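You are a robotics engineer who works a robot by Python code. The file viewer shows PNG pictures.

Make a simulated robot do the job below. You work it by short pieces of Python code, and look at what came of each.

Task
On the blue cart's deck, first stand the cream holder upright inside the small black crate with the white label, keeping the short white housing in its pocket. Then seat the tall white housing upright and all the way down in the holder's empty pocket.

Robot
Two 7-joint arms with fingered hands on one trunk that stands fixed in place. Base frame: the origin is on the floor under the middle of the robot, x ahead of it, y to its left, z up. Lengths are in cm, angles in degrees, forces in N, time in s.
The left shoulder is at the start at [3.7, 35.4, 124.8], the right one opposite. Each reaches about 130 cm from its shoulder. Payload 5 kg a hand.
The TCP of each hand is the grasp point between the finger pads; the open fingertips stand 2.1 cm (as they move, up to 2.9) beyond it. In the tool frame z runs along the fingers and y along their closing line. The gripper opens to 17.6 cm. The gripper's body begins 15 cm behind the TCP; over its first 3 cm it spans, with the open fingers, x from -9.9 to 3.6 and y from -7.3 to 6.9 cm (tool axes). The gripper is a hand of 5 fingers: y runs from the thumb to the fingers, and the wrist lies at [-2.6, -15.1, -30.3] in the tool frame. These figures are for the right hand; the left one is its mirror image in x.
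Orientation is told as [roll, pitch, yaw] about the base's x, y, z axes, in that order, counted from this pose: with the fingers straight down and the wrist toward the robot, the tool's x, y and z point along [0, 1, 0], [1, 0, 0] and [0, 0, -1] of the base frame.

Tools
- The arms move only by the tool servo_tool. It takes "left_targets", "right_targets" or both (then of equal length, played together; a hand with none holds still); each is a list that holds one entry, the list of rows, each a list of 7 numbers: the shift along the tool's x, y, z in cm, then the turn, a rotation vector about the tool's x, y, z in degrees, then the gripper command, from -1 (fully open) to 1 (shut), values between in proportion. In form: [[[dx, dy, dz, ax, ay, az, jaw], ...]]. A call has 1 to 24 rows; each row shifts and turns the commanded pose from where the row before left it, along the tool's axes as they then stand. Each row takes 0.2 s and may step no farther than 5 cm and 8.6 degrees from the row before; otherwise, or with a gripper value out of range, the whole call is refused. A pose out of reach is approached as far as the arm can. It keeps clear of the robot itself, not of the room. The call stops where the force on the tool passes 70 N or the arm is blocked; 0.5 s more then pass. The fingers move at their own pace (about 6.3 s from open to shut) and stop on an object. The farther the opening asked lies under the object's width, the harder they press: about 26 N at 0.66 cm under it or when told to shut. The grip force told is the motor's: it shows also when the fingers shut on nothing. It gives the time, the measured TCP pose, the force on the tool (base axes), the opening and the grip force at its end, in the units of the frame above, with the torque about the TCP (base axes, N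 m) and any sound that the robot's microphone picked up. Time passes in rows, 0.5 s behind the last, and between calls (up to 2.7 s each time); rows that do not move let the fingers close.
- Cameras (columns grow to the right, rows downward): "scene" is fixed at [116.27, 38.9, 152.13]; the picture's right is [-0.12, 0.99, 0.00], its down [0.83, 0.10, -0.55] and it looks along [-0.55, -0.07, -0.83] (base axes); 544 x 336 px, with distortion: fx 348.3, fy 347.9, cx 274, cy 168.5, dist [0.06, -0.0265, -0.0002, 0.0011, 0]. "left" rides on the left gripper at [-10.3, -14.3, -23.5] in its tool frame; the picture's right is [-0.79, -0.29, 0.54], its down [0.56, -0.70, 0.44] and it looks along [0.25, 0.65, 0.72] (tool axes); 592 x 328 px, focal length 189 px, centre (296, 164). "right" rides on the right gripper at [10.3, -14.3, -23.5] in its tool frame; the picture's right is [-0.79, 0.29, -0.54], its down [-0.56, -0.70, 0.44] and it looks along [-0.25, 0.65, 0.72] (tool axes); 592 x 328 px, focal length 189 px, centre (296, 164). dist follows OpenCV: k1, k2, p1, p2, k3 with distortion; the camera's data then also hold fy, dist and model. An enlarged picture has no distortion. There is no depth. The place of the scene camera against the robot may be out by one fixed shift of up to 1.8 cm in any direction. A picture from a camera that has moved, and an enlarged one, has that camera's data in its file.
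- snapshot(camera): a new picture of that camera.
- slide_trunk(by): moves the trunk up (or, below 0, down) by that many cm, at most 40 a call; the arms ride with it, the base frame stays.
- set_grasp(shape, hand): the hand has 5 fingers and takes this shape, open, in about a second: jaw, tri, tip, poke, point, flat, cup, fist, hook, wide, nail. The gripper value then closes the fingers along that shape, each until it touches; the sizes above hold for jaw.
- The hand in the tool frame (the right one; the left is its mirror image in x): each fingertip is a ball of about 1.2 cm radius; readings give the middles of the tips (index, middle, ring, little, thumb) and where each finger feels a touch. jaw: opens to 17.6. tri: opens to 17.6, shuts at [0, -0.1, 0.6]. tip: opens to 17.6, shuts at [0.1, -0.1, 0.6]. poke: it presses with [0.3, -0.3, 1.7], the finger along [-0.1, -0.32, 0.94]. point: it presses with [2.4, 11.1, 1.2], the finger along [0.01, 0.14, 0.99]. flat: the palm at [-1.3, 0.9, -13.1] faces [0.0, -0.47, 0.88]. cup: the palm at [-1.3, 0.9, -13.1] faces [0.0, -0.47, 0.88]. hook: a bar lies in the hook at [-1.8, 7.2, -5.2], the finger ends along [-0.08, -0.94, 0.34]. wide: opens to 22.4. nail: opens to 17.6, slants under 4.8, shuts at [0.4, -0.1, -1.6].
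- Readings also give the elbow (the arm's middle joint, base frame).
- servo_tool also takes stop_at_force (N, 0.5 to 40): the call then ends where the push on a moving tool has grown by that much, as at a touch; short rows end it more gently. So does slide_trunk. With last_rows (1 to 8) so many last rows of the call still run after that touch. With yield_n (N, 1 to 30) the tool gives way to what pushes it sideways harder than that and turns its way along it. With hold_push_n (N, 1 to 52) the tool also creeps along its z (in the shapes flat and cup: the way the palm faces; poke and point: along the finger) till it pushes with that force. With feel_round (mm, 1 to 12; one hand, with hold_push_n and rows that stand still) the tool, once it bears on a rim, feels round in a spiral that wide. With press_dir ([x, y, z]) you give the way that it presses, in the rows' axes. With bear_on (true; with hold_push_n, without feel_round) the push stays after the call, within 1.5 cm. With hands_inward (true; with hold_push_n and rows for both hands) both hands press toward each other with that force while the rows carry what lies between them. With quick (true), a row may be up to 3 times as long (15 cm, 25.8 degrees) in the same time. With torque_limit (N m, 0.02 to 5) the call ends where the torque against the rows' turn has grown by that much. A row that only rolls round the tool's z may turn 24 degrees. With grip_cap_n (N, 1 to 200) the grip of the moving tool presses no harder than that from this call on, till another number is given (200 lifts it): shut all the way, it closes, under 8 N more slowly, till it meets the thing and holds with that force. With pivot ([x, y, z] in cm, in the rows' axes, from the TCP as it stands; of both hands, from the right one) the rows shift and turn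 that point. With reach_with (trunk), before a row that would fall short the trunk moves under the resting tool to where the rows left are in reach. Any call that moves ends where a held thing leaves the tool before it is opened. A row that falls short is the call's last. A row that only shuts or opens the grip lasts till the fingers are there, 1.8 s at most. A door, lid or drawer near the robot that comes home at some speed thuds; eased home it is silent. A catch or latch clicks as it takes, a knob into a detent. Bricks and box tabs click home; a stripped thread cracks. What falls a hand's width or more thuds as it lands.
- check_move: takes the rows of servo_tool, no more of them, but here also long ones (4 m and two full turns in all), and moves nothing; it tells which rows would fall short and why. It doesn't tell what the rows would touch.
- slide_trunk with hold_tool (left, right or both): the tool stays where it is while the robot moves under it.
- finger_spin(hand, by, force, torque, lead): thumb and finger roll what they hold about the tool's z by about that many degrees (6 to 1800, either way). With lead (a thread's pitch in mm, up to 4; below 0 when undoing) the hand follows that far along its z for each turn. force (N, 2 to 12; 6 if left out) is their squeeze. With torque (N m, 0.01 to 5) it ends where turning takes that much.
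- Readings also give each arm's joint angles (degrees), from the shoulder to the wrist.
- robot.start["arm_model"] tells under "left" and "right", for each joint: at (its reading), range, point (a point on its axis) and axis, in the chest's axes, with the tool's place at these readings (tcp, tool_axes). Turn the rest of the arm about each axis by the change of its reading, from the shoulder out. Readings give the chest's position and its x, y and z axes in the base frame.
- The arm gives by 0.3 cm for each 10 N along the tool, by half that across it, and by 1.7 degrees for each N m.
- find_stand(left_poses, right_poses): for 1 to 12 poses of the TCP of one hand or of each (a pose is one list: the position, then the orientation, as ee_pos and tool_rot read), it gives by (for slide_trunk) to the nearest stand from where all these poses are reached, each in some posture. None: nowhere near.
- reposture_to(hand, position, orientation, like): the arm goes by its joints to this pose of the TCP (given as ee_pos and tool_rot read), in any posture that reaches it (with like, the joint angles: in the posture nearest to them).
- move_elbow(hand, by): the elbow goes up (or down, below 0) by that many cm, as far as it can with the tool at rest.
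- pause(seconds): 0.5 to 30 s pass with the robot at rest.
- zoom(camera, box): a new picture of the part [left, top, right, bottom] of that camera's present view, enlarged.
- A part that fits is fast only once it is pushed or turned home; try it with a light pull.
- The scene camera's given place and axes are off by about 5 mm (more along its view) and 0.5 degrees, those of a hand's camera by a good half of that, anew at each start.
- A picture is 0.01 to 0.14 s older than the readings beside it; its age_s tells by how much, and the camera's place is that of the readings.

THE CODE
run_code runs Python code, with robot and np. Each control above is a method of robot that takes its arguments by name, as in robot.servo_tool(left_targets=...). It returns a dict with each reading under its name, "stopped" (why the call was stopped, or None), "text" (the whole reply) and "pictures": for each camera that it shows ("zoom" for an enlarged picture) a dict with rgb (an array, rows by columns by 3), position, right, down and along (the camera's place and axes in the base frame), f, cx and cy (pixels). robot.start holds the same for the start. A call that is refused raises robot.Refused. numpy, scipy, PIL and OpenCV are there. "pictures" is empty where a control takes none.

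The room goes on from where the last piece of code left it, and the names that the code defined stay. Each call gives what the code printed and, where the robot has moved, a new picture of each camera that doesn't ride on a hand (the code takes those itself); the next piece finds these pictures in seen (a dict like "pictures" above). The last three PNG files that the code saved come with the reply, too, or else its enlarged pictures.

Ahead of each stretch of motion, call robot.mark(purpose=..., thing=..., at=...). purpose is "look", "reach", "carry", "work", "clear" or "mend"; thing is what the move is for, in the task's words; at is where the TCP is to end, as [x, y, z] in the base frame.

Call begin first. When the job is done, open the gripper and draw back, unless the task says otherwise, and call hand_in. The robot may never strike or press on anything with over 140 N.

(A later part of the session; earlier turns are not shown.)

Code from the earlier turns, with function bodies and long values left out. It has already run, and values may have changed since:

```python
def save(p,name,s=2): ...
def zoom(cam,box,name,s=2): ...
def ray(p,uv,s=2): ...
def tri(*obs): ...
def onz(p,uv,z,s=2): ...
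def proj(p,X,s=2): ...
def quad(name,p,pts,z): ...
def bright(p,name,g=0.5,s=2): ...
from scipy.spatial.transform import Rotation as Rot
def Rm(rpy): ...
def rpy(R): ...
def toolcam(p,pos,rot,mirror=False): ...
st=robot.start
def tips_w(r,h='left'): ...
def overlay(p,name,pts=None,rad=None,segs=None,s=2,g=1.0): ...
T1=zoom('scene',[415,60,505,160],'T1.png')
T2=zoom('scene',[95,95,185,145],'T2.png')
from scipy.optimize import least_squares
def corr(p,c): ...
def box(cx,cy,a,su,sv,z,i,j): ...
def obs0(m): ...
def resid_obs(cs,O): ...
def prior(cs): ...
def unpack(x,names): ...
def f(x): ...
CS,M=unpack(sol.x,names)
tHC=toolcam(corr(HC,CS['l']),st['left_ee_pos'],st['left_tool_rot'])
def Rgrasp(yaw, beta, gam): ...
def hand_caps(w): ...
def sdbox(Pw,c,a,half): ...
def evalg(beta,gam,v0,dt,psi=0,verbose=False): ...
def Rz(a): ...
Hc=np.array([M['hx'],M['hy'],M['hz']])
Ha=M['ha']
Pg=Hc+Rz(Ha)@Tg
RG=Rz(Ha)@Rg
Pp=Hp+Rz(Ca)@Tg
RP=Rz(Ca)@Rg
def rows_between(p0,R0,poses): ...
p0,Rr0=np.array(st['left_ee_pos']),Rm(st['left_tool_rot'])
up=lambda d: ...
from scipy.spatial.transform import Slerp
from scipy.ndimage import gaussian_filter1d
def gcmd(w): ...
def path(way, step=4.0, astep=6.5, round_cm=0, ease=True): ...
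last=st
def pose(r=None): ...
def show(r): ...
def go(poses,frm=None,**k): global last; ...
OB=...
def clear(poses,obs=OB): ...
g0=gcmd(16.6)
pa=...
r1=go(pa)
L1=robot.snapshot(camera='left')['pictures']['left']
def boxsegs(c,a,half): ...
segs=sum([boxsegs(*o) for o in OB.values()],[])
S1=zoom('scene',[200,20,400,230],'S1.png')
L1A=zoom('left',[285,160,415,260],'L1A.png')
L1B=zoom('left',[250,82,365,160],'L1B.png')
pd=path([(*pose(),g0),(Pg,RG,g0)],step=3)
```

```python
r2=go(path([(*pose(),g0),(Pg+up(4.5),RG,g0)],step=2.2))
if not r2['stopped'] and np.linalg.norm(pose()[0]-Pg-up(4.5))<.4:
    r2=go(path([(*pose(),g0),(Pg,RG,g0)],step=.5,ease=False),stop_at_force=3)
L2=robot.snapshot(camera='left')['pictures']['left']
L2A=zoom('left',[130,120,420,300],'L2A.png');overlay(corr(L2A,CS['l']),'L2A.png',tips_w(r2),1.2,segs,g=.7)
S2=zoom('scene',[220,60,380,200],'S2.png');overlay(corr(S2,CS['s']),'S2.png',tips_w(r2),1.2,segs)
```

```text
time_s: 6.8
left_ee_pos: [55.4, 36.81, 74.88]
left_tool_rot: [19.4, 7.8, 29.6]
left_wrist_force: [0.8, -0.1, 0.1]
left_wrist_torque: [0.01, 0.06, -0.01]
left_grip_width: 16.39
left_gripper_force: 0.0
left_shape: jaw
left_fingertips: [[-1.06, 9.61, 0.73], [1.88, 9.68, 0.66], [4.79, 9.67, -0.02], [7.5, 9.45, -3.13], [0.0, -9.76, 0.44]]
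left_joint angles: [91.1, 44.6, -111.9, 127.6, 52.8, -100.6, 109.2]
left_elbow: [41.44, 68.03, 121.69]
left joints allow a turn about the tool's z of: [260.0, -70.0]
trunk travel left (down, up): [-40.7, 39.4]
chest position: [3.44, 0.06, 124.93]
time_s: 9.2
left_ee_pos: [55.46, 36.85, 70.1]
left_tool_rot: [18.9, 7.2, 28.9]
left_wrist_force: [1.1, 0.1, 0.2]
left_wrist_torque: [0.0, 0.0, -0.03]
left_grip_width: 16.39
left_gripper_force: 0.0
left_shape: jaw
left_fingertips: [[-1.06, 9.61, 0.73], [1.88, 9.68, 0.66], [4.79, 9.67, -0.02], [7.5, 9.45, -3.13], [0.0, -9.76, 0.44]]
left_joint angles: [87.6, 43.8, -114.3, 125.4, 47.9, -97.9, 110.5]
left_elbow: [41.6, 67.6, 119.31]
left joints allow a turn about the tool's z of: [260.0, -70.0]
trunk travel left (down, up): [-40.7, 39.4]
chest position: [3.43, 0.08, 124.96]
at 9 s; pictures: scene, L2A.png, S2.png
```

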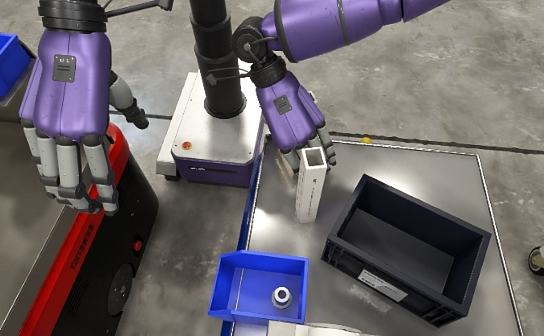

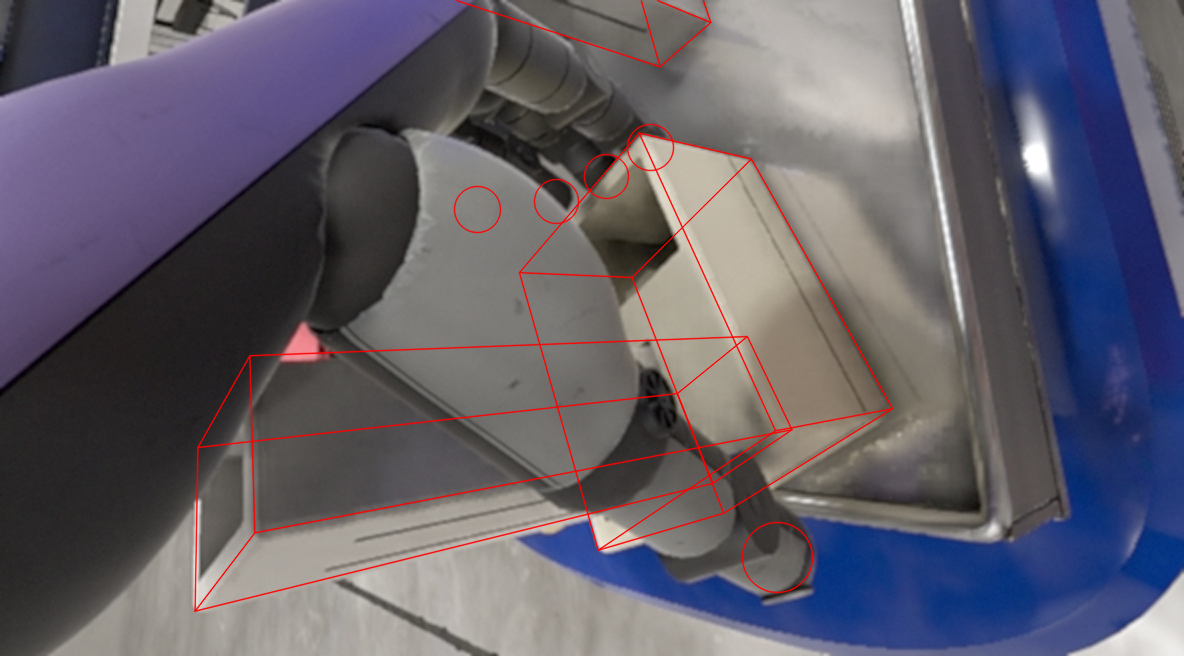

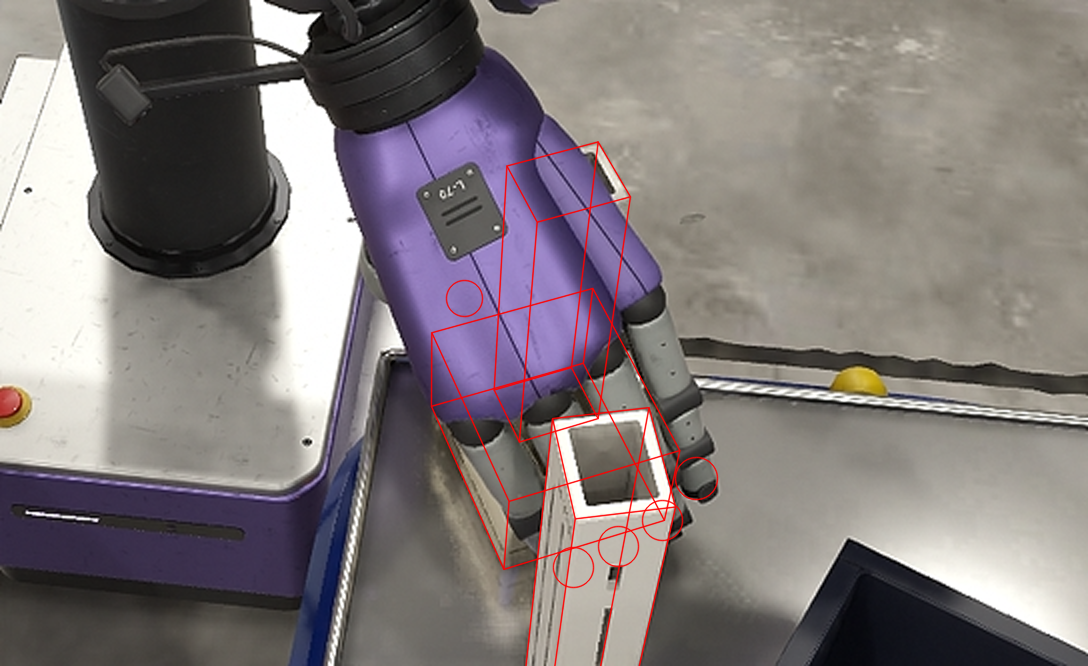

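```python
g1=gcmd(11.5)
last=r3=robot.servo_tool(left_targets=[[[0,0,0,0,0,0,g1]]*4]);show(r3)
print((tips_w(r3)-Hc)@Rz(Ha))
L3A=zoom('left',[130,120,420,300],'L3A.png');overlay(corr(L3A,CS['l']),'L3A.png',tips_w(r3),1.2,segs,g=.7)
S3=zoom('scene',[220,60,380,200],'S3.png');overlay(corr(S3,CS['s']),'S3.png',tips_w(r3),1.2,segs)
```

```text
time_s: 11.1
left_ee_pos: [55.55, 36.83, 70.27]
left_tool_rot: [18.7, 7.2, 29.0]
left_wrist_force: [-0.3, -1.3, 1.1]
left_mean force: [-0.64, -0.51, 0.56]
left_wrist_torque: [-0.02, -0.03, -0.06]
left_grip_width: 13.0
left_gripper_force: 25.6
left_shape: jaw
left_fingertips: [[-1.02, 7.81, 0.64], [1.89, 7.86, 0.76], [4.83, 7.77, 0.07], [7.27, 7.41, -2.12], [-0.07, -7.78, 0.49]]
left_touch: [[-1.01, 6.91, 0.88], [1.88, 6.92, 0.85], [4.75, 6.72, 0.11], -, [-0.15, -6.79, 0.22]]
left_joint angles: [87.6, 43.9, -114.3, 125.5, 47.7, -97.9, 110.6]
left_elbow: [41.84, 67.69, 119.29]
left joints allow a turn about the tool's z of: [260.0, -70.0]
trunk travel left (down, up): [-40.7, 39.4]
chest position: [3.41, 0.06, 124.97]
[[ 7.8  -2.32 -3.97]
 [ 7.84  0.48 -3.16]
 [ 7.84  3.05 -1.57]
 [ 7.77  4.65  1.31]
 [-7.63 -2.12 -1.57]]
at 11 s; pictures: scene, L3A.png, S3.png
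```

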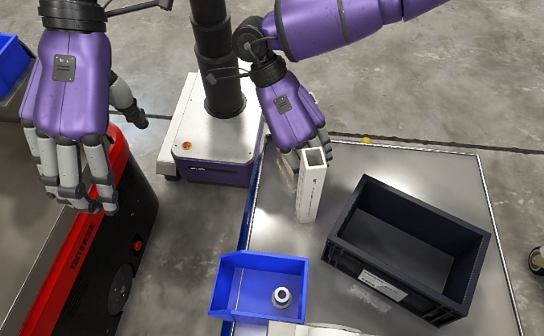

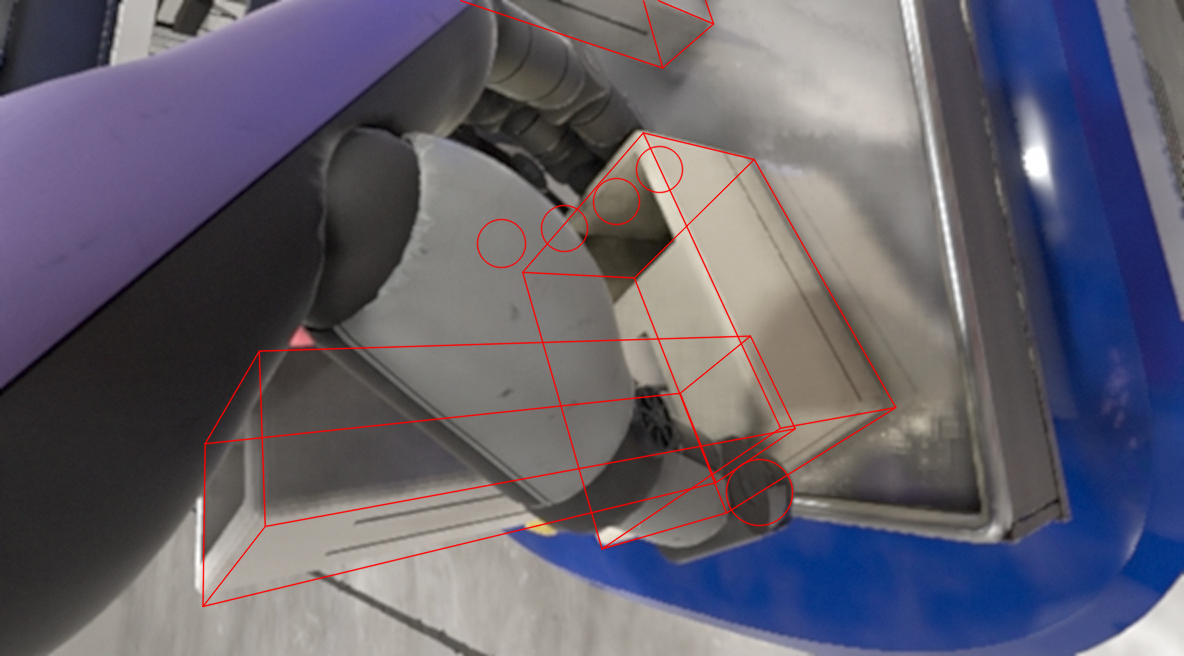

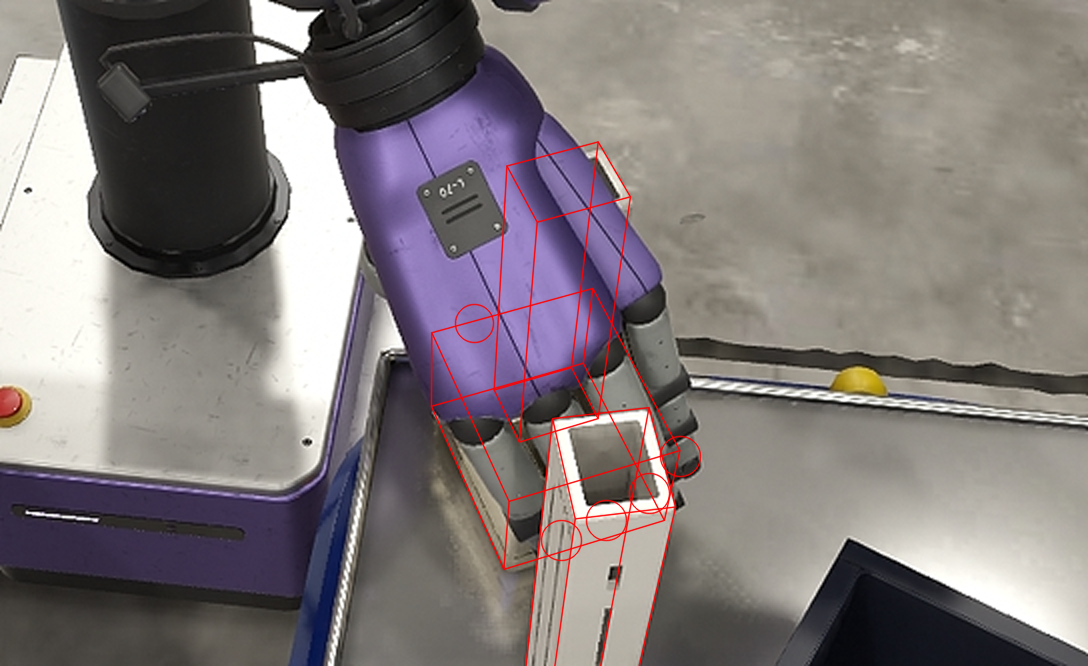

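```python
robot.mark(purpose='carry',thing='cream holder',at=[float(v) for v in Pp])
pG,RGm=pose()
r4=go([(pG+up(h),RGm,g1) for h in (.3,.8,1.5,2.3,3.0)])
def moved(segs,r,ref=None):
    p,R=pose(r);pr,Rr=ref or (pG,RGm);T=lambda X:p+R@Rr.T@(X-pr);return [(T(a),T(b)) for a,b in segs]
hs=boxsegs(*OB['holder'])+boxsegs(*OB['short'])
L4A=zoom('left',[130,120,420,300],'L4A.png');overlay(corr(L4A,CS['l']),'L4A.png',None,1.2,moved(hs,r4),g=.7)
S4=zoom('scene',[220,60,380,200],'S4.png');overlay(corr(S4,CS['s']),'S4.png',None,1.2,moved(hs,r4))
```

```text
time_s: 12.5
left_ee_pos: [55.75, 36.71, 73.31]
left_tool_rot: [18.5, 7.1, 29.0]
left_wrist_force: [0.0, -0.8, -2.7]
left_wrist_torque: [0.07, -0.24, 0.0]
left_grip_width: 13.02
left_gripper_force: 26.3
left_shape: jaw
left_fingertips: [[-1.03, 7.77, 0.66], [1.89, 7.86, 0.76], [4.78, 7.0, 0.01], [7.27, 7.41, -2.12], [0.13, -7.7, 0.57]]
left_touch: [[-1.15, 6.85, 0.73], [1.85, 6.92, 0.66], -, -, [0.13, -6.6, 0.43]]
left_joint angles: [89.9, 44.7, -113.1, 127.4, 50.1, -99.4, 110.0]
left_elbow: [41.48, 68.04, 120.92]
left joints allow a turn about the tool's z of: [260.0, -70.0]
trunk travel left (down, up): [-40.7, 39.4]
chest position: [3.41, -0.01, 124.95]
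at 12 s; pictures: scene, L4A.png, S4.png
```

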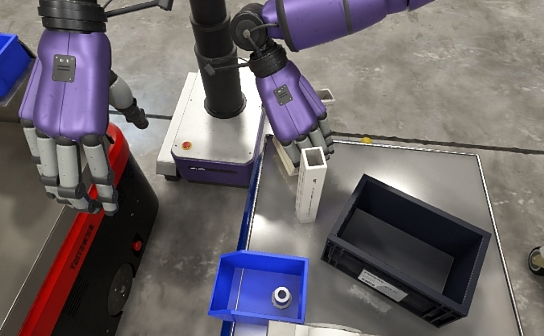

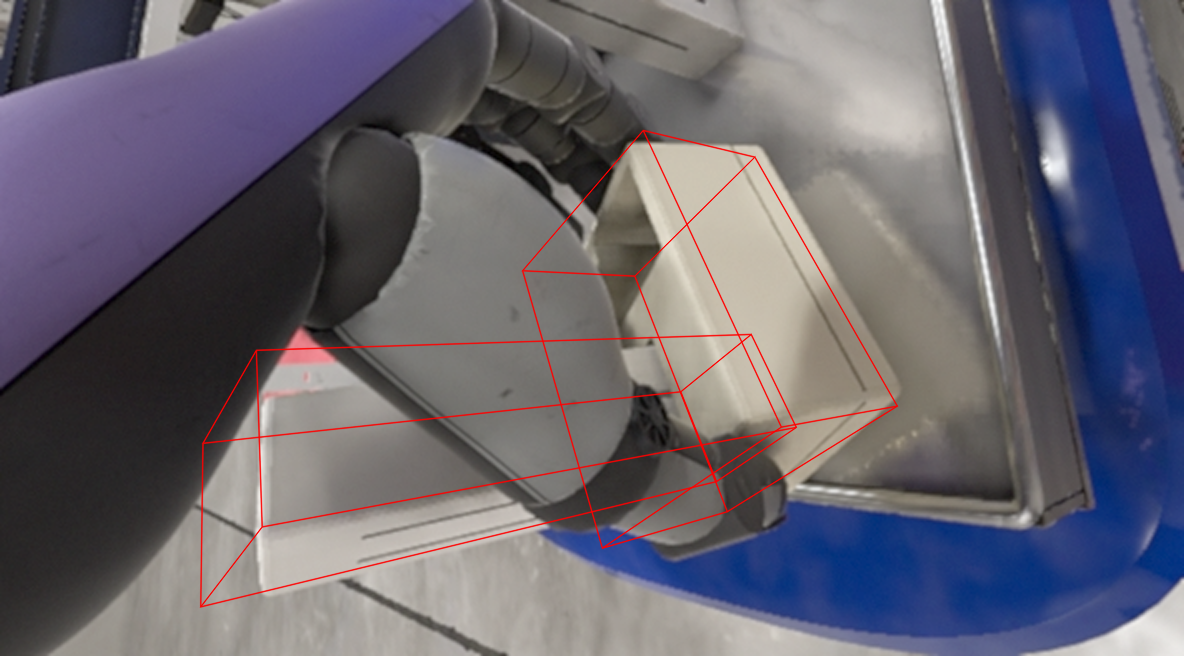

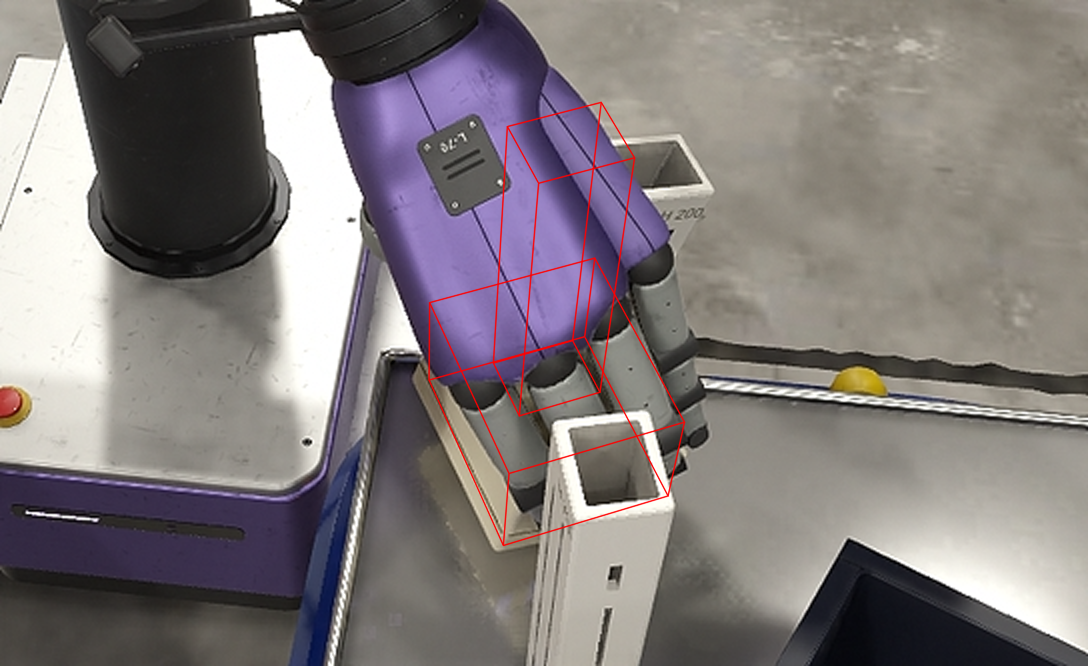

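```python
L4B=zoom('left',[250,140,400,300],'L4B.png');bright(L4B,'L4B.png',.7)
L4C=zoom('left',[190,190,350,300],'L4C.png');bright(L4C,'L4C.png',.6)
S4B=zoom('scene',[262,115,345,190],'S4B.png')
def fit_pose(obs,p_init,R_init):
    def f(x):
        R=Rot.from_rotvec(np.radians(x[3:])).as_matrix()@R_init
        return np.array(resid_obs(CS,[(c,p,uv,p_init+x[:3]+R@np.array(X),.1) for c,p,uv,X in obs]))
    s=least_squares(f,np.zeros(6));R=Rot.from_rotvec(np.radians(s.x[3:])).as_matrix()@R_init
    print('res mm',s.fun.round(1));return p_init+s.x[:3],R
a,b=6.5,5.25
hp,hR=fit_pose([('l',L4A,(632,143),(a,-b,-.1)),('l',L4A,(750,147),(a,-b,-7.4)),('l',L4A,(901,392),(-a,-b,-7.4)),('s',S4,(413,372),(-a,-b,-7.4)),('s',S4,(496,549),(a,-b,-7.4)),('l',L4A,(660,244),(.96,-4.83,0))],Hc,Rz(Ha))
print(hp,Rot.from_matrix(hR).as_euler('xyz',degrees=True))
for i in(-1,1):
    for j in(-1,1): print(i,j,hp+hR@[i*a,j*b,-7.5])
print((tips_w(r4)-hp)@hR)
```

```text
res mm [-2.6 -1.2  3.4  1.4 -0.9 -1.1  0.4  1.8  0.  -2.5  0.5  0.2]
[54.72 38.98 74.75] [-12.81   4.15  29.39]
-1 -1 [52.02 29.67 69.09]
-1 1 [46.84 38.51 66.77]
1 -1 [63.31 36.03 68.15]
1 1 [58.14 44.87 65.83]
[[ 7.59 -2.59 -3.47]
 [ 7.74 -0.05 -2.04]
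 [ 6.99  2.03  0.15]
 [ 7.55  3.05  3.23]
 [-7.83 -1.72 -1.99]]
at 12 s; pictures: L4B.png, L4C.png, S4B.png
```

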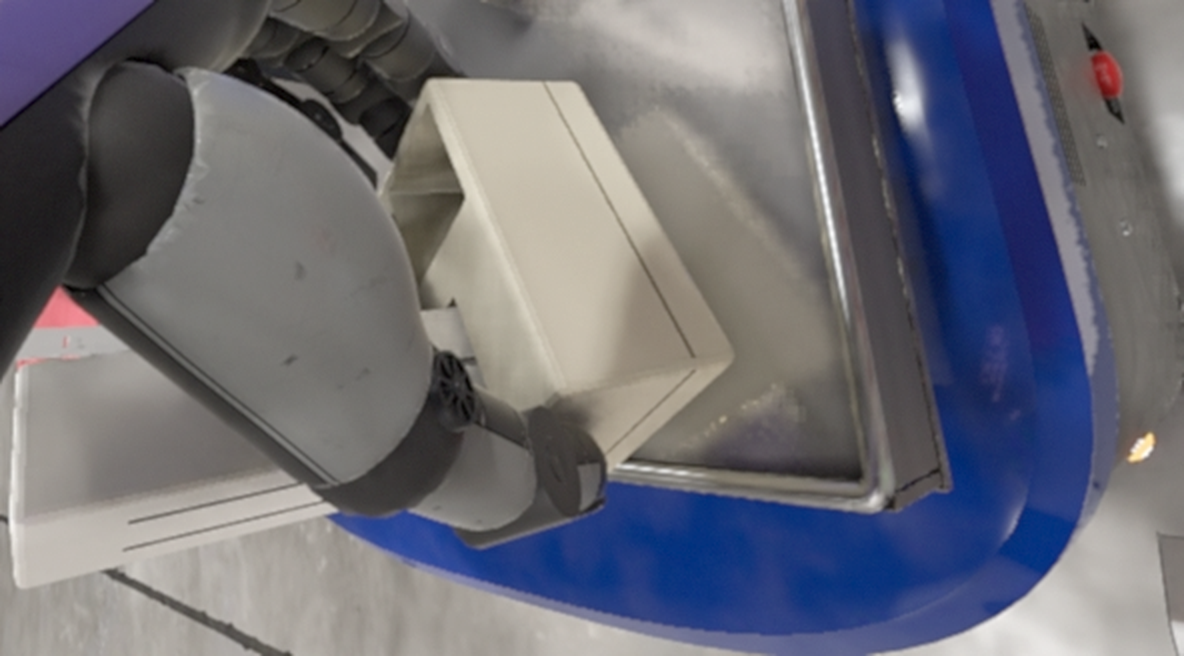

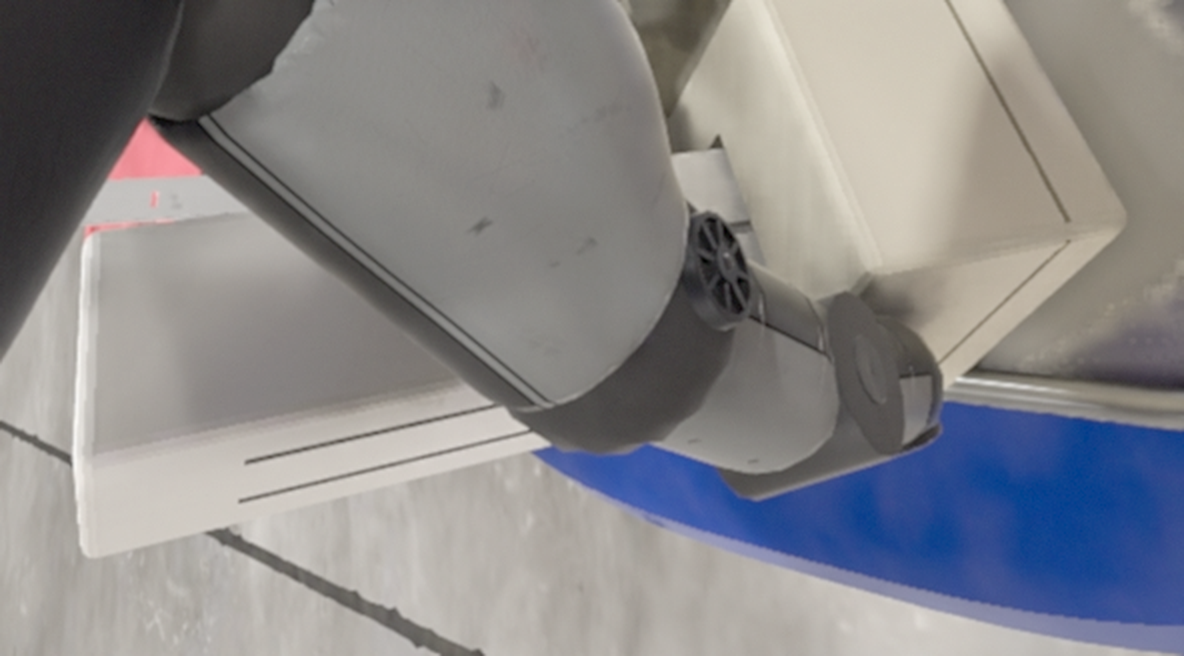

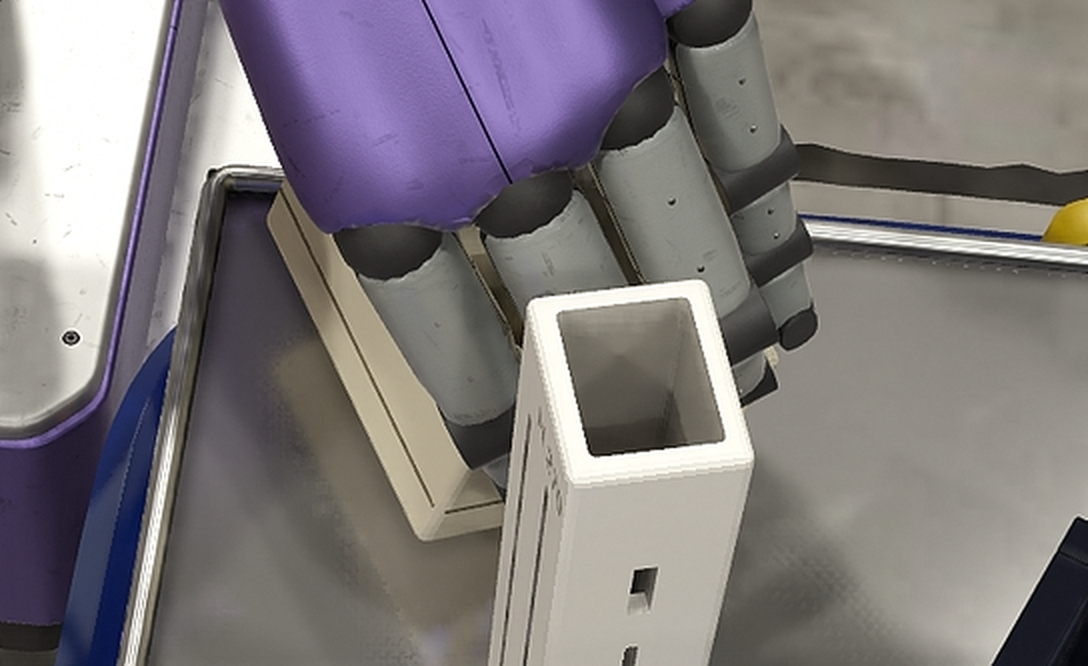

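```python
a,b=6.48,5.23
hp,hR=fit_pose([('l',L4B,(428,79),(a,-b,-.1)),('l',L4B,(578,82),(a,-b,-7.35)),('l',L4B,(734,357),(-a,-b,-7.35)),('l',L4B,(555,392),(-a,-b,-.1)),('l',L4B,(466,197),(.96,-4.83,0)),('l',L4B,(455,298),(-1.02,-1.6,0)),
('s',S4B,(266,222),(-a,-b,-7.35)),('s',S4B,(420,542),(a,-b,-7.35)),('s',S4B,(780,358),(a,b,-.1))],Hc,Rz(Ha))
print(hp,Rot.from_matrix(hR).as_euler('xyz',degrees=True))
for i in(-1,1):
    for j in(-1,1): print(i,j,hp+hR@[i*a,j*b,-7.5])
print((tips_w(r4)-hp)@hR)
last=r5=robot.pause(seconds=1.0);show(r5)
def posesegs(p,R,half,c): return [(p+R@A,p+R@B) for A,B in boxsegs(np.array(c),0,np.array(half))]
hseg=lambda p,R:posesegs(p,R,[6.6,5.35,3.75],[0,0,-3.75])+posesegs(p,R,[2.2,2.7,6.95],[-3.35,1.27,6.95])
L5=zoom('left',[130,120,420,300],'L5.png');overlay(corr(L5,CS['l']),'L5.png',None,1.2,hseg(hp,hR),g=.7)
S5=zoom('scene',[220,60,380,200],'S5.png');overlay(corr(S5,CS['s']),'S5.png',None,1.2,hseg(hp,hR))
```

```text
res mm [ 0.1  1.  -0.3  0.6 -0.  -1.7  0.2 -0.7  0.4  0.4  0.2 -1.1  1.4 -0.5 -0.8 -1.8 -0.4  0.3]
[54.7  39.29 73.97] [-16.96   4.03  28.63]
-1 -1 [52.12 29.69 68.79]
-1 1 [47.14 38.37 65.75]
1 -1 [63.47 35.88 67.88]
1 1 [58.49 44.56 64.84]
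[[ 7.45 -2.73 -2.97]
 [ 7.56 -0.29 -1.37]
 [ 6.78  1.61  0.96]
 [ 7.33  2.41  4.11]
 [-7.98 -2.18 -1.46]]
time_s: 13.5
left_ee_pos: [55.74, 36.75, 73.26]
left_tool_rot: [18.6, 7.1, 29.0]
left_wrist_force: [-0.4, -0.5, -2.6]
left_mean force: [0.0, -0.17, -2.64]
left_wrist_torque: [0.06, -0.17, 0.02]
left_grip_width: 12.78
left_gripper_force: 26.0
left_shape: jaw
left_fingertips: [[-1.06, 7.75, 0.64], [1.89, 7.86, 0.76], [4.78, 7.25, 0.0], [7.4, 7.37, -2.13], [0.0, -7.69, 0.47]]
left_touch: [[-1.05, 6.92, 0.68], [1.92, 6.89, 0.74], -, -, [-0.06, -6.57, 0.48]]
left_joint angles: [89.9, 44.6, -113.1, 127.3, 50.1, -99.4, 110.0]
left_elbow: [41.42, 68.17, 120.62]
trunk travel left (down, up): [-40.7, 39.4]
chest position: [3.42, 0.01, 124.94]
at 13 s; pictures: scene, L5.png, S5.png
```

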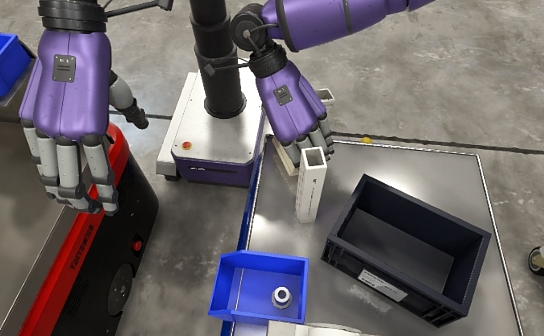

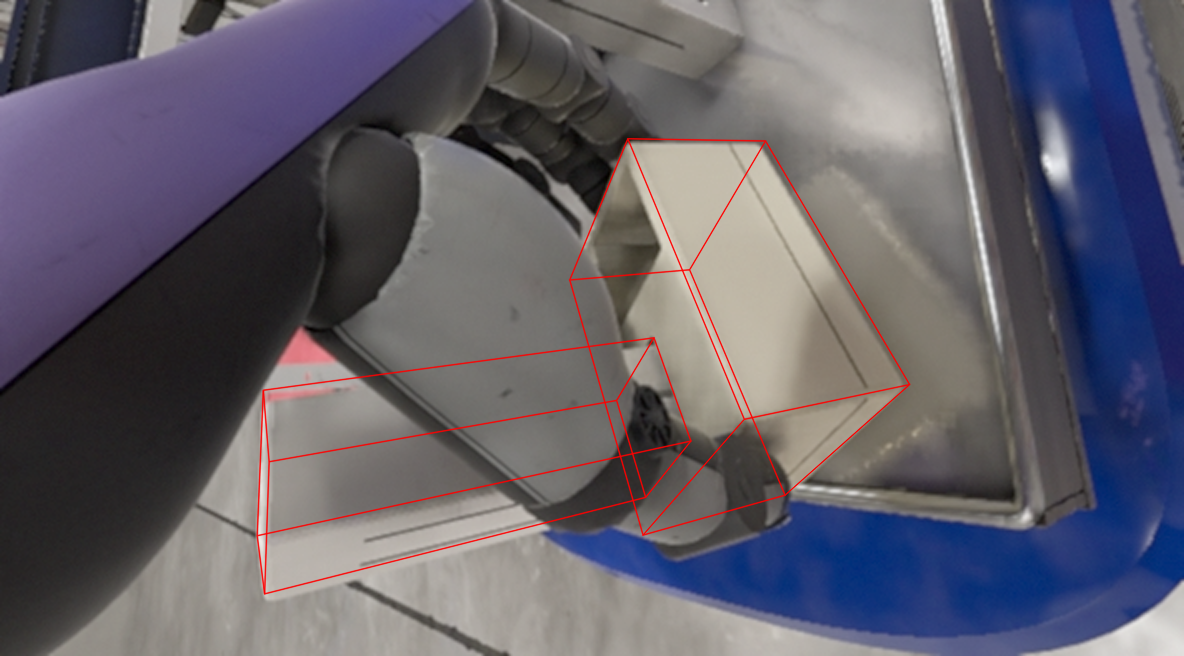

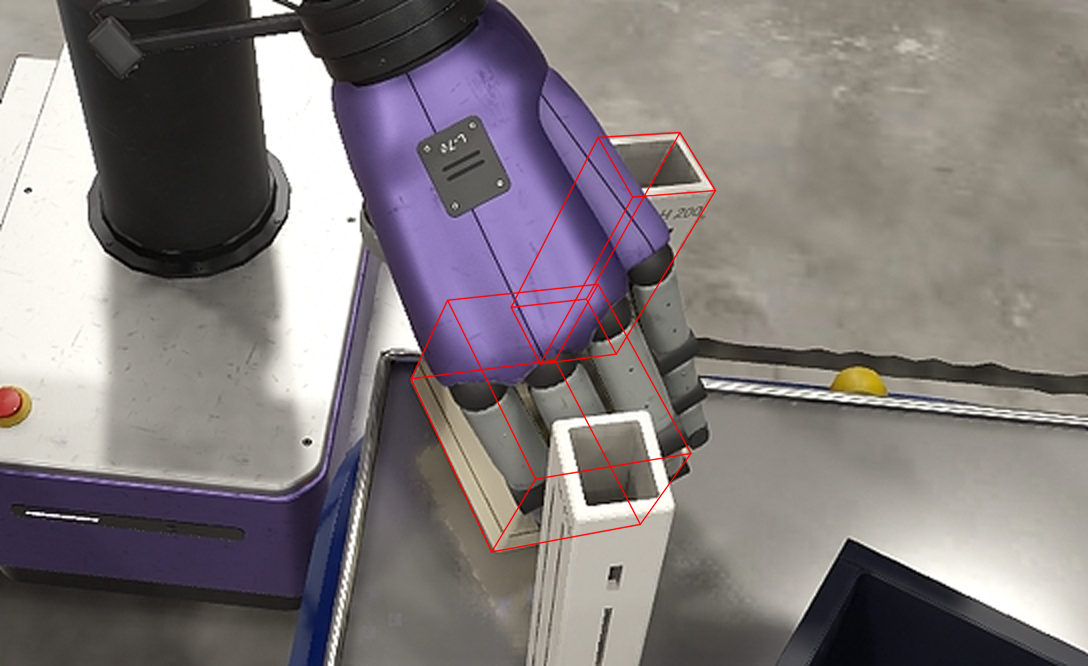

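```python
tC=toolcam(corr(L4C,CS['l']),r4['left_ee_pos'],r4['left_tool_rot'])
def atx(t,uv,x):
    o,d=ray(t,uv);return o+d*(x-o[0])/d[0]
for x in(-1.6,-1.9,-2.2):print('IP hub',atx(tC,(868,375),x),'open',atx(tHC,(880,462),x))
for x in(-2.4,-2.7,-3):print('MCP hub',atx(tC,(720,270),x),'open',atx(tHC,(808,380),x))
print('IP far',[atx(tC,(735,470),x) for x in (1,1.3)],'MCP far',[atx(tC,(540,410),x) for x in (.6,1)])
tT1=toolcam(corr(T1,CS['s']),st['left_ee_pos'],st['left_tool_rot']);tT2=toolcam(corr(T2,CS['s']),st['right_ee_pos'],st['right_tool_rot'],True)
print('IP hub open',tri((tT1,(348,103)),(tT2,(580,280)),(tHC,(880,462))))
print('MCP hub open',tri((tT1,(384,8)),(tT2,(491,117)),(tHC,(808,380))))
# rigid set-back about the corner on the deck
pc,Rc=pose();corner=hp+hR@[a,b,-7.5]
hR2=Rz(27.5);D=hR2@hR.T
Pb=corner+D@(pc-corner);RB=D@Rc;hp2=corner+D@(hp-corner)
print(Pb,rpy(RB),hp2,'cam',Pb+RB@[-10.3,-14.3,-23.5],'wrist',Pb+RB@[2.6,-15.1,-30.3])
rv=Rot.from_matrix(D).as_rotvec()
pb=[(corner+Rot.from_rotvec(rv*t).as_matrix()@(pc-corner),Rot.from_rotvec(rv*t).as_matrix()@Rc,g1) for t in (.05,.14,.26,.39,.52,.65,.77,.87,.95,1)]
print(robot.check_move(left_targets=[rows_between(pc,Rc,pb)])['text'])
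print(clear(pb,{'tall':OB['tall']}))
```

```text
IP hub [-1.6  -8.7  -4.28] open [-1.6  -8.93 -3.69]
IP hub [-1.9  -8.91 -4.96] open [-1.9  -9.12 -4.39]
IP hub [-2.2  -9.11 -5.65] open [-2.2  -9.31 -5.08]
MCP hub [-2.4  -8.14 -9.81] open [-2.4  -7.03 -8.91]
MCP hub [ -2.7   -8.39 -10.35] open [-2.7  -7.31 -9.48]
MCP hub [ -3.    -8.63 -10.89] open [ -3.    -7.59 -10.05]
IP far [array([ 1.  , -9.29, -5.15]), array([ 1.3 , -9.15, -4.65])] MCP far [array([  0.6 ,  -8.88, -10.53]), array([  1.  ,  -8.67, -10.04])]
IP hub open (array([-1.69, -8.9 , -3.3 ]), [0.27, 0.18, 0.24])
MCP hub open (array([-2.73, -7.19, -9.07]), [0.26, 0.17, 0.22])
[56.04 34.69 70.84] [35.55  2.83 28.75] [55.16 36.93 72.34] cam [54.69  8.81 84.66] wrist [51.41 14.47 97.72]
every row is in reach
left fingertips at the last pose, as now bent (base frame): [[62.8, 38.2, 69.3], [61.8, 40.4, 70.9], [60.5, 41.8, 73.2], [60.3, 42.7, 76.4], [48.9, 31.4, 70.8]]
{'tall': array([3.4, 3.4, 3.4, 3.4, 3.5, 3.5, 3.5, 3.5, 3.6, 3.6])}
at 13 s; pictures: scene
```

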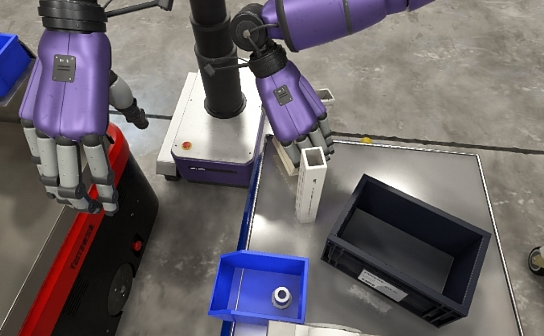

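```python
print('deck inner corner',onz(corr(S4B,CS['s']),(228,192),65.3),onz(corr(S4B,CS['s']),(140,660),65.3))
robot.mark(purpose='mend',thing='cream holder',at=[float(v) for v in Pb])
r6=go(pb+[(Pb-up(.15),RB,g1),(Pb-up(.3),RB,g1)],stop_at_force=12)
L6=zoom('left',[130,120,420,300],'L6.png');overlay(corr(L6,CS['l']),'L6.png',None,1.2,hseg(hp2,hR2),g=.7)
S6=zoom('scene',[220,60,380,200],'S6.png');overlay(corr(S6,CS['s']),'S6.png',None,1.2,hseg(hp2,hR2))
L6B=zoom('left',[250,140,400,300],'L6B.png');bright(L6B,'L6B.png',.7)
```

```text
deck inner corner [48.22 27.71 65.3 ] [67.51 27.47 65.3 ]
time_s: 16.7
left_ee_pos: [55.89, 34.74, 70.92]
left_tool_rot: [35.7, 3.4, 28.9]
left_wrist_force: [0.3, -0.6, -1.3]
left_wrist_torque: [-0.05, -0.03, 0.01]
left_grip_width: 12.77
left_gripper_force: 26.1
left_shape: jaw
left_fingertips: [[-1.06, 7.75, 0.64], [1.92, 7.78, 0.7], [4.79, 7.22, 0.08], [7.39, 7.37, -2.19], [0.0, -7.69, 0.47]]
left_touch: [[-1.14, 6.92, 0.72], [1.9, 6.85, 0.66], -, -, [-0.02, -6.65, 0.56]]
left_joint angles: [90.0, 27.5, -119.4, 115.9, 57.5, -109.2, 110.5]
left_elbow: [49.09, 55.63, 120.07]
left joints allow a turn about the tool's z of: [260.0, -70.0]
trunk travel left (down, up): [-40.6, 39.5]
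chest position: [3.64, 0.04, 124.76]
stopped in row 12 (left hand): the force on the tool changed by as much as was asked; the commanded pose now lies on the row's line, as far along as the tool got
at 17 s; pictures: scene, L6.png, S6.png, L6B.png
```

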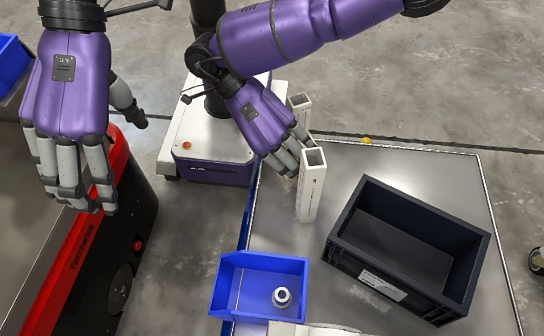

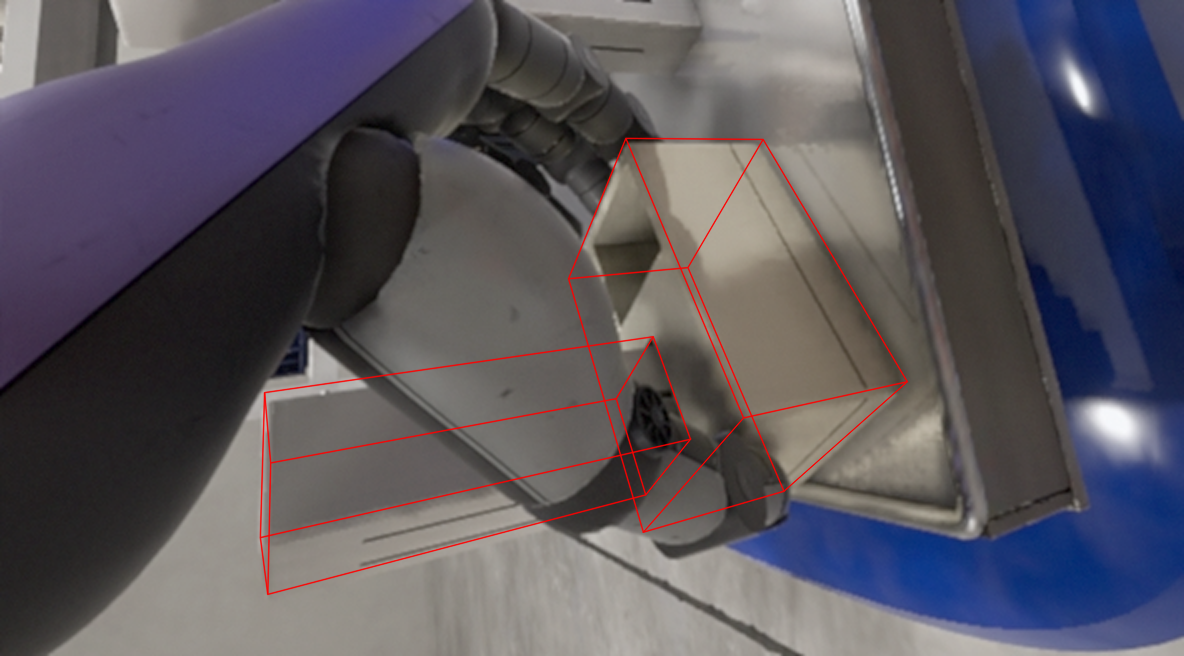

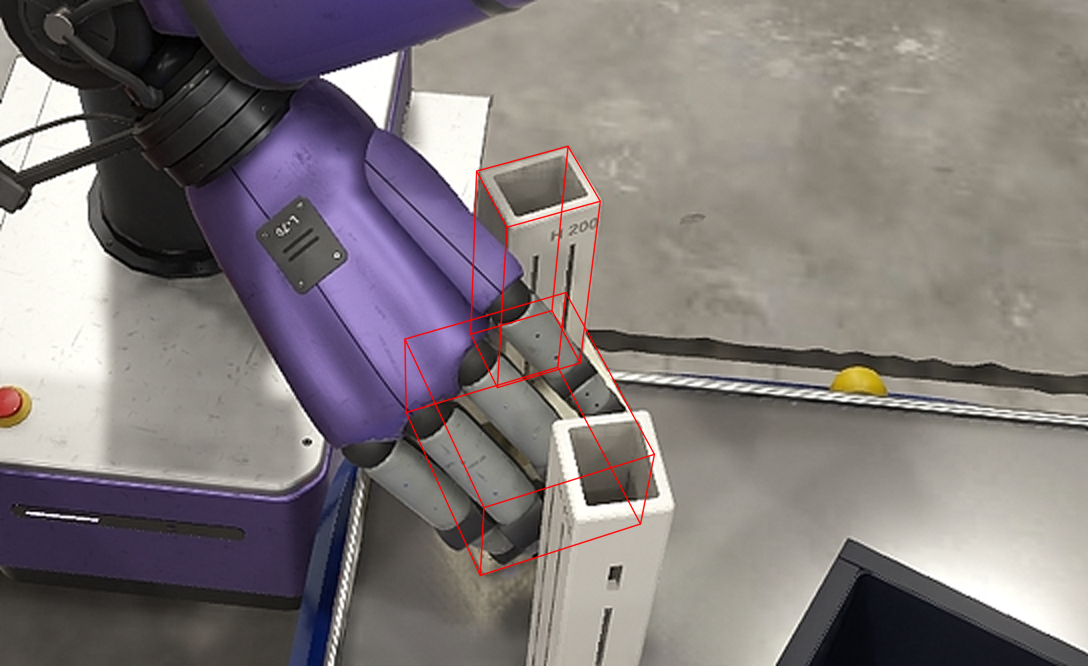

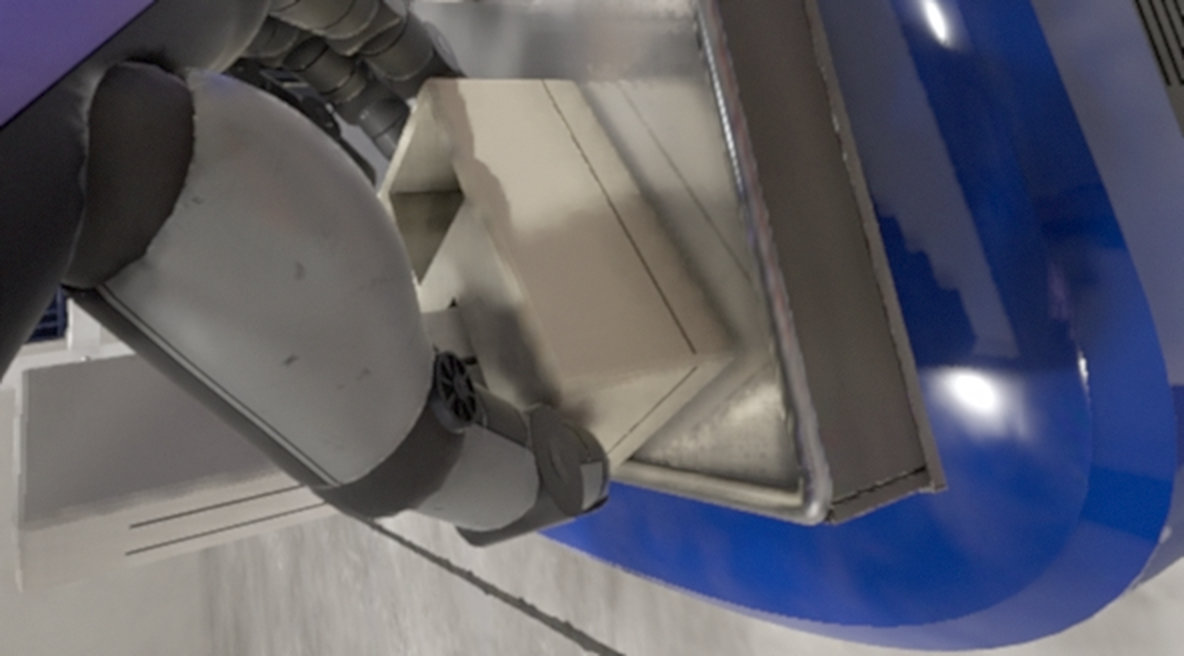

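```python
def fit_flat(obs,p_init,a0):
    def f(x): return np.array(resid_obs(CS,[(c,p,uv,p_init+[x[0],x[1],0]+Rz(a0+x[2])@np.array(X),.1) for c,p,uv,X in obs]))
    s=least_squares(f,np.zeros(3));print('res mm',s.fun.round(1));return p_init+[s.x[0],s.x[1],0],a0+s.x[2]
Hc2,Ha2=fit_flat([('l',L6B,(426,79),(a,-b,-.1)),('l',L6B,(574,80),(a,-b,-7.35)),('l',L6B,(735,353),(-a,-b,-7.35)),('l',L6B,(465,193),(.96,-4.83,0)),('l',L6B,(454,297),(-1.02,-1.6,0))],Hc,Ha)
print(Hc2,Ha2);print((tips_w(r6)-Hc2)@Rz(Ha2))
print('housing top',(np.array([onz(corr(S6,CS['s']),q,86.24) for q in [(490,176),(563,156),(587,195),(513,215)]]).mean(0)-Hc2)@Rz(Ha2))
_hc=hand_caps
def hand_caps(w):
    S=_hc(w)[:-18];s=(17.6-w)/2;A=np.array
    f_=[(-1.8,-5,-17.1),(-.9,-7.2+.3*max(s-2.3,0),-9),(-.3,-8.8+.25*s+.5*max(s-2.3,0),-3.5),(0,-10.1+s,.45)];r_=[2.3,1.9,1.5,1.2]
    T=[np.r_[A(f_[i])*(1-t)+A(f_[i+1])*t,r_[i]*(1-t)+r_[i+1]*t] for i in range(3) for t in np.linspace(0,1,6)]
    return np.vstack([S,T])
for beta in (28,31,34):
  for gam in (0,2):
    for v0 in (.3,.7):
        cl,c2,ext,tp,T,R=evalg(beta,gam,v0,1.8)
        print(beta,gam,v0,'palm %.1f thumb %.1f'%(cl,c2),'ext',np.array(ext),'w %.1f'%(ext[3]-ext[2]),'z',tp[:,2],'v',tp[:,1],'near corner',(np.array([-1.1,-1.43,13.9])-T)@R)
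```

```text
res mm [ 0.3  0.5  0.9  0.3 -0.8 -1.1  0.5  1.5  0.4 -1.3]
[55.09 37.04 72.33] 27.248386078358354
[[ 7.34 -2.68 -3.01]
 [ 7.4  -0.22 -1.32]
 [ 6.91  1.74  0.88]
 [ 7.24  2.53  4.23]
 [-8.04 -2.36 -1.34]]
housing top [-3.39  1.17 13.91]
28 0 0.3 palm -0.2 thumb 1.1 ext [-10.3   12.25  -7.67   6.76] w 14.4 z [-2.49 -1.17  0.81  4.72 -1.8 ] v [-0.39  2.31  4.54  5.51  0.49] near corner [  5.68  -1.1  -14.36]
28 0 0.7 palm -0.3 thumb 0.9 ext [-10.3   12.25  -7.27   7.16] w 14.4 z [-2.49 -1.17  0.81  4.72 -1.8 ] v [0.01 2.71 4.94 5.91 0.89] near corner [  5.32  -1.1  -14.55]
28 2 0.3 palm -0.1 thumb 1.0 ext [-10.29  12.51  -7.94   6.91] w 14.9 z [-2.98 -1.66  0.32  4.23 -1.8 ] v [-0.26  2.43  4.67  5.64  0.36] near corner [  5.79  -1.63 -14.53]
28 2 0.7 palm -0.2 thumb 0.8 ext [-10.29  12.51  -7.54   7.31] w 14.9 z [-2.98 -1.66  0.32  4.23 -1.8 ] v [0.14 2.83 5.07 6.04 0.76] near corner [  5.44  -1.63 -14.72]
31 0 0.3 palm 0.1 thumb 1.2 ext [-10.3   12.25  -8.52   6.43] w 15.0 z [-2.54 -1.08  1.02  4.98 -1.8 ] v [-0.33  2.29  4.41  5.18  0.51] near corner [  6.43  -1.1  -14.05]
31 0 0.7 palm -0.1 thumb 1.0 ext [-10.3   12.25  -8.12   6.83] w 15.0 z [-2.54 -1.08  1.02  4.98 -1.8 ] v [0.07 2.69 4.81 5.58 0.91] near corner [  6.08  -1.1  -14.26]
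31 2 0.3 palm 0.2 thumb 1.1 ext [-10.29  12.51  -8.72   6.59] w 15.3 z [-3.01 -1.55  0.54  4.5  -1.8 ] v [-0.19  2.43  4.56  5.33  0.36] near corner [  6.55  -1.61 -14.21]
31 2 0.7 palm 0.0 thumb 0.9 ext [-10.29  12.51  -8.32   6.99] w 15.3 z [-3.01 -1.55  0.54  4.5  -1.8 ] v [0.21 2.83 4.96 5.73 0.76] near corner [  6.21  -1.62 -14.42]
34 0 0.3 palm 0.4 thumb 1.2 ext [-10.3   12.25  -9.32   6.09] w 15.4 z [-2.58 -0.99  1.22  5.21 -1.8 ] v [-0.28  2.27  4.28  4.84  0.52] near corner [  7.16  -1.1  -13.71]
34 0 0.7 palm 0.2 thumb 1.1 ext [-10.3   12.25  -8.92   6.49] w 15.4 z [-2.58 -0.99  1.22  5.21 -1.8 ] v [0.12 2.67 4.68 5.24 0.92] near corner [  6.83  -1.1  -13.93]
34 2 0.3 palm 0.5 thumb 1.2 ext [-10.29  12.51  -9.44   6.26] w 15.7 z [-3.04 -1.44  0.76  4.75 -1.8 ] v [-0.12  2.42  4.43  5.    0.37] near corner [  7.29  -1.6  -13.85]
34 2 0.7 palm 0.3 thumb 1.0 ext [-10.29  12.51  -9.04   6.66] w 15.7 z [-3.04 -1.44  0.76  4.75 -1.8 ] v [0.28 2.82 4.83 5.4  0.77] near corner [  6.96  -1.61 -14.08]
at 17 s; pictures: none, as the robot has not moved
```

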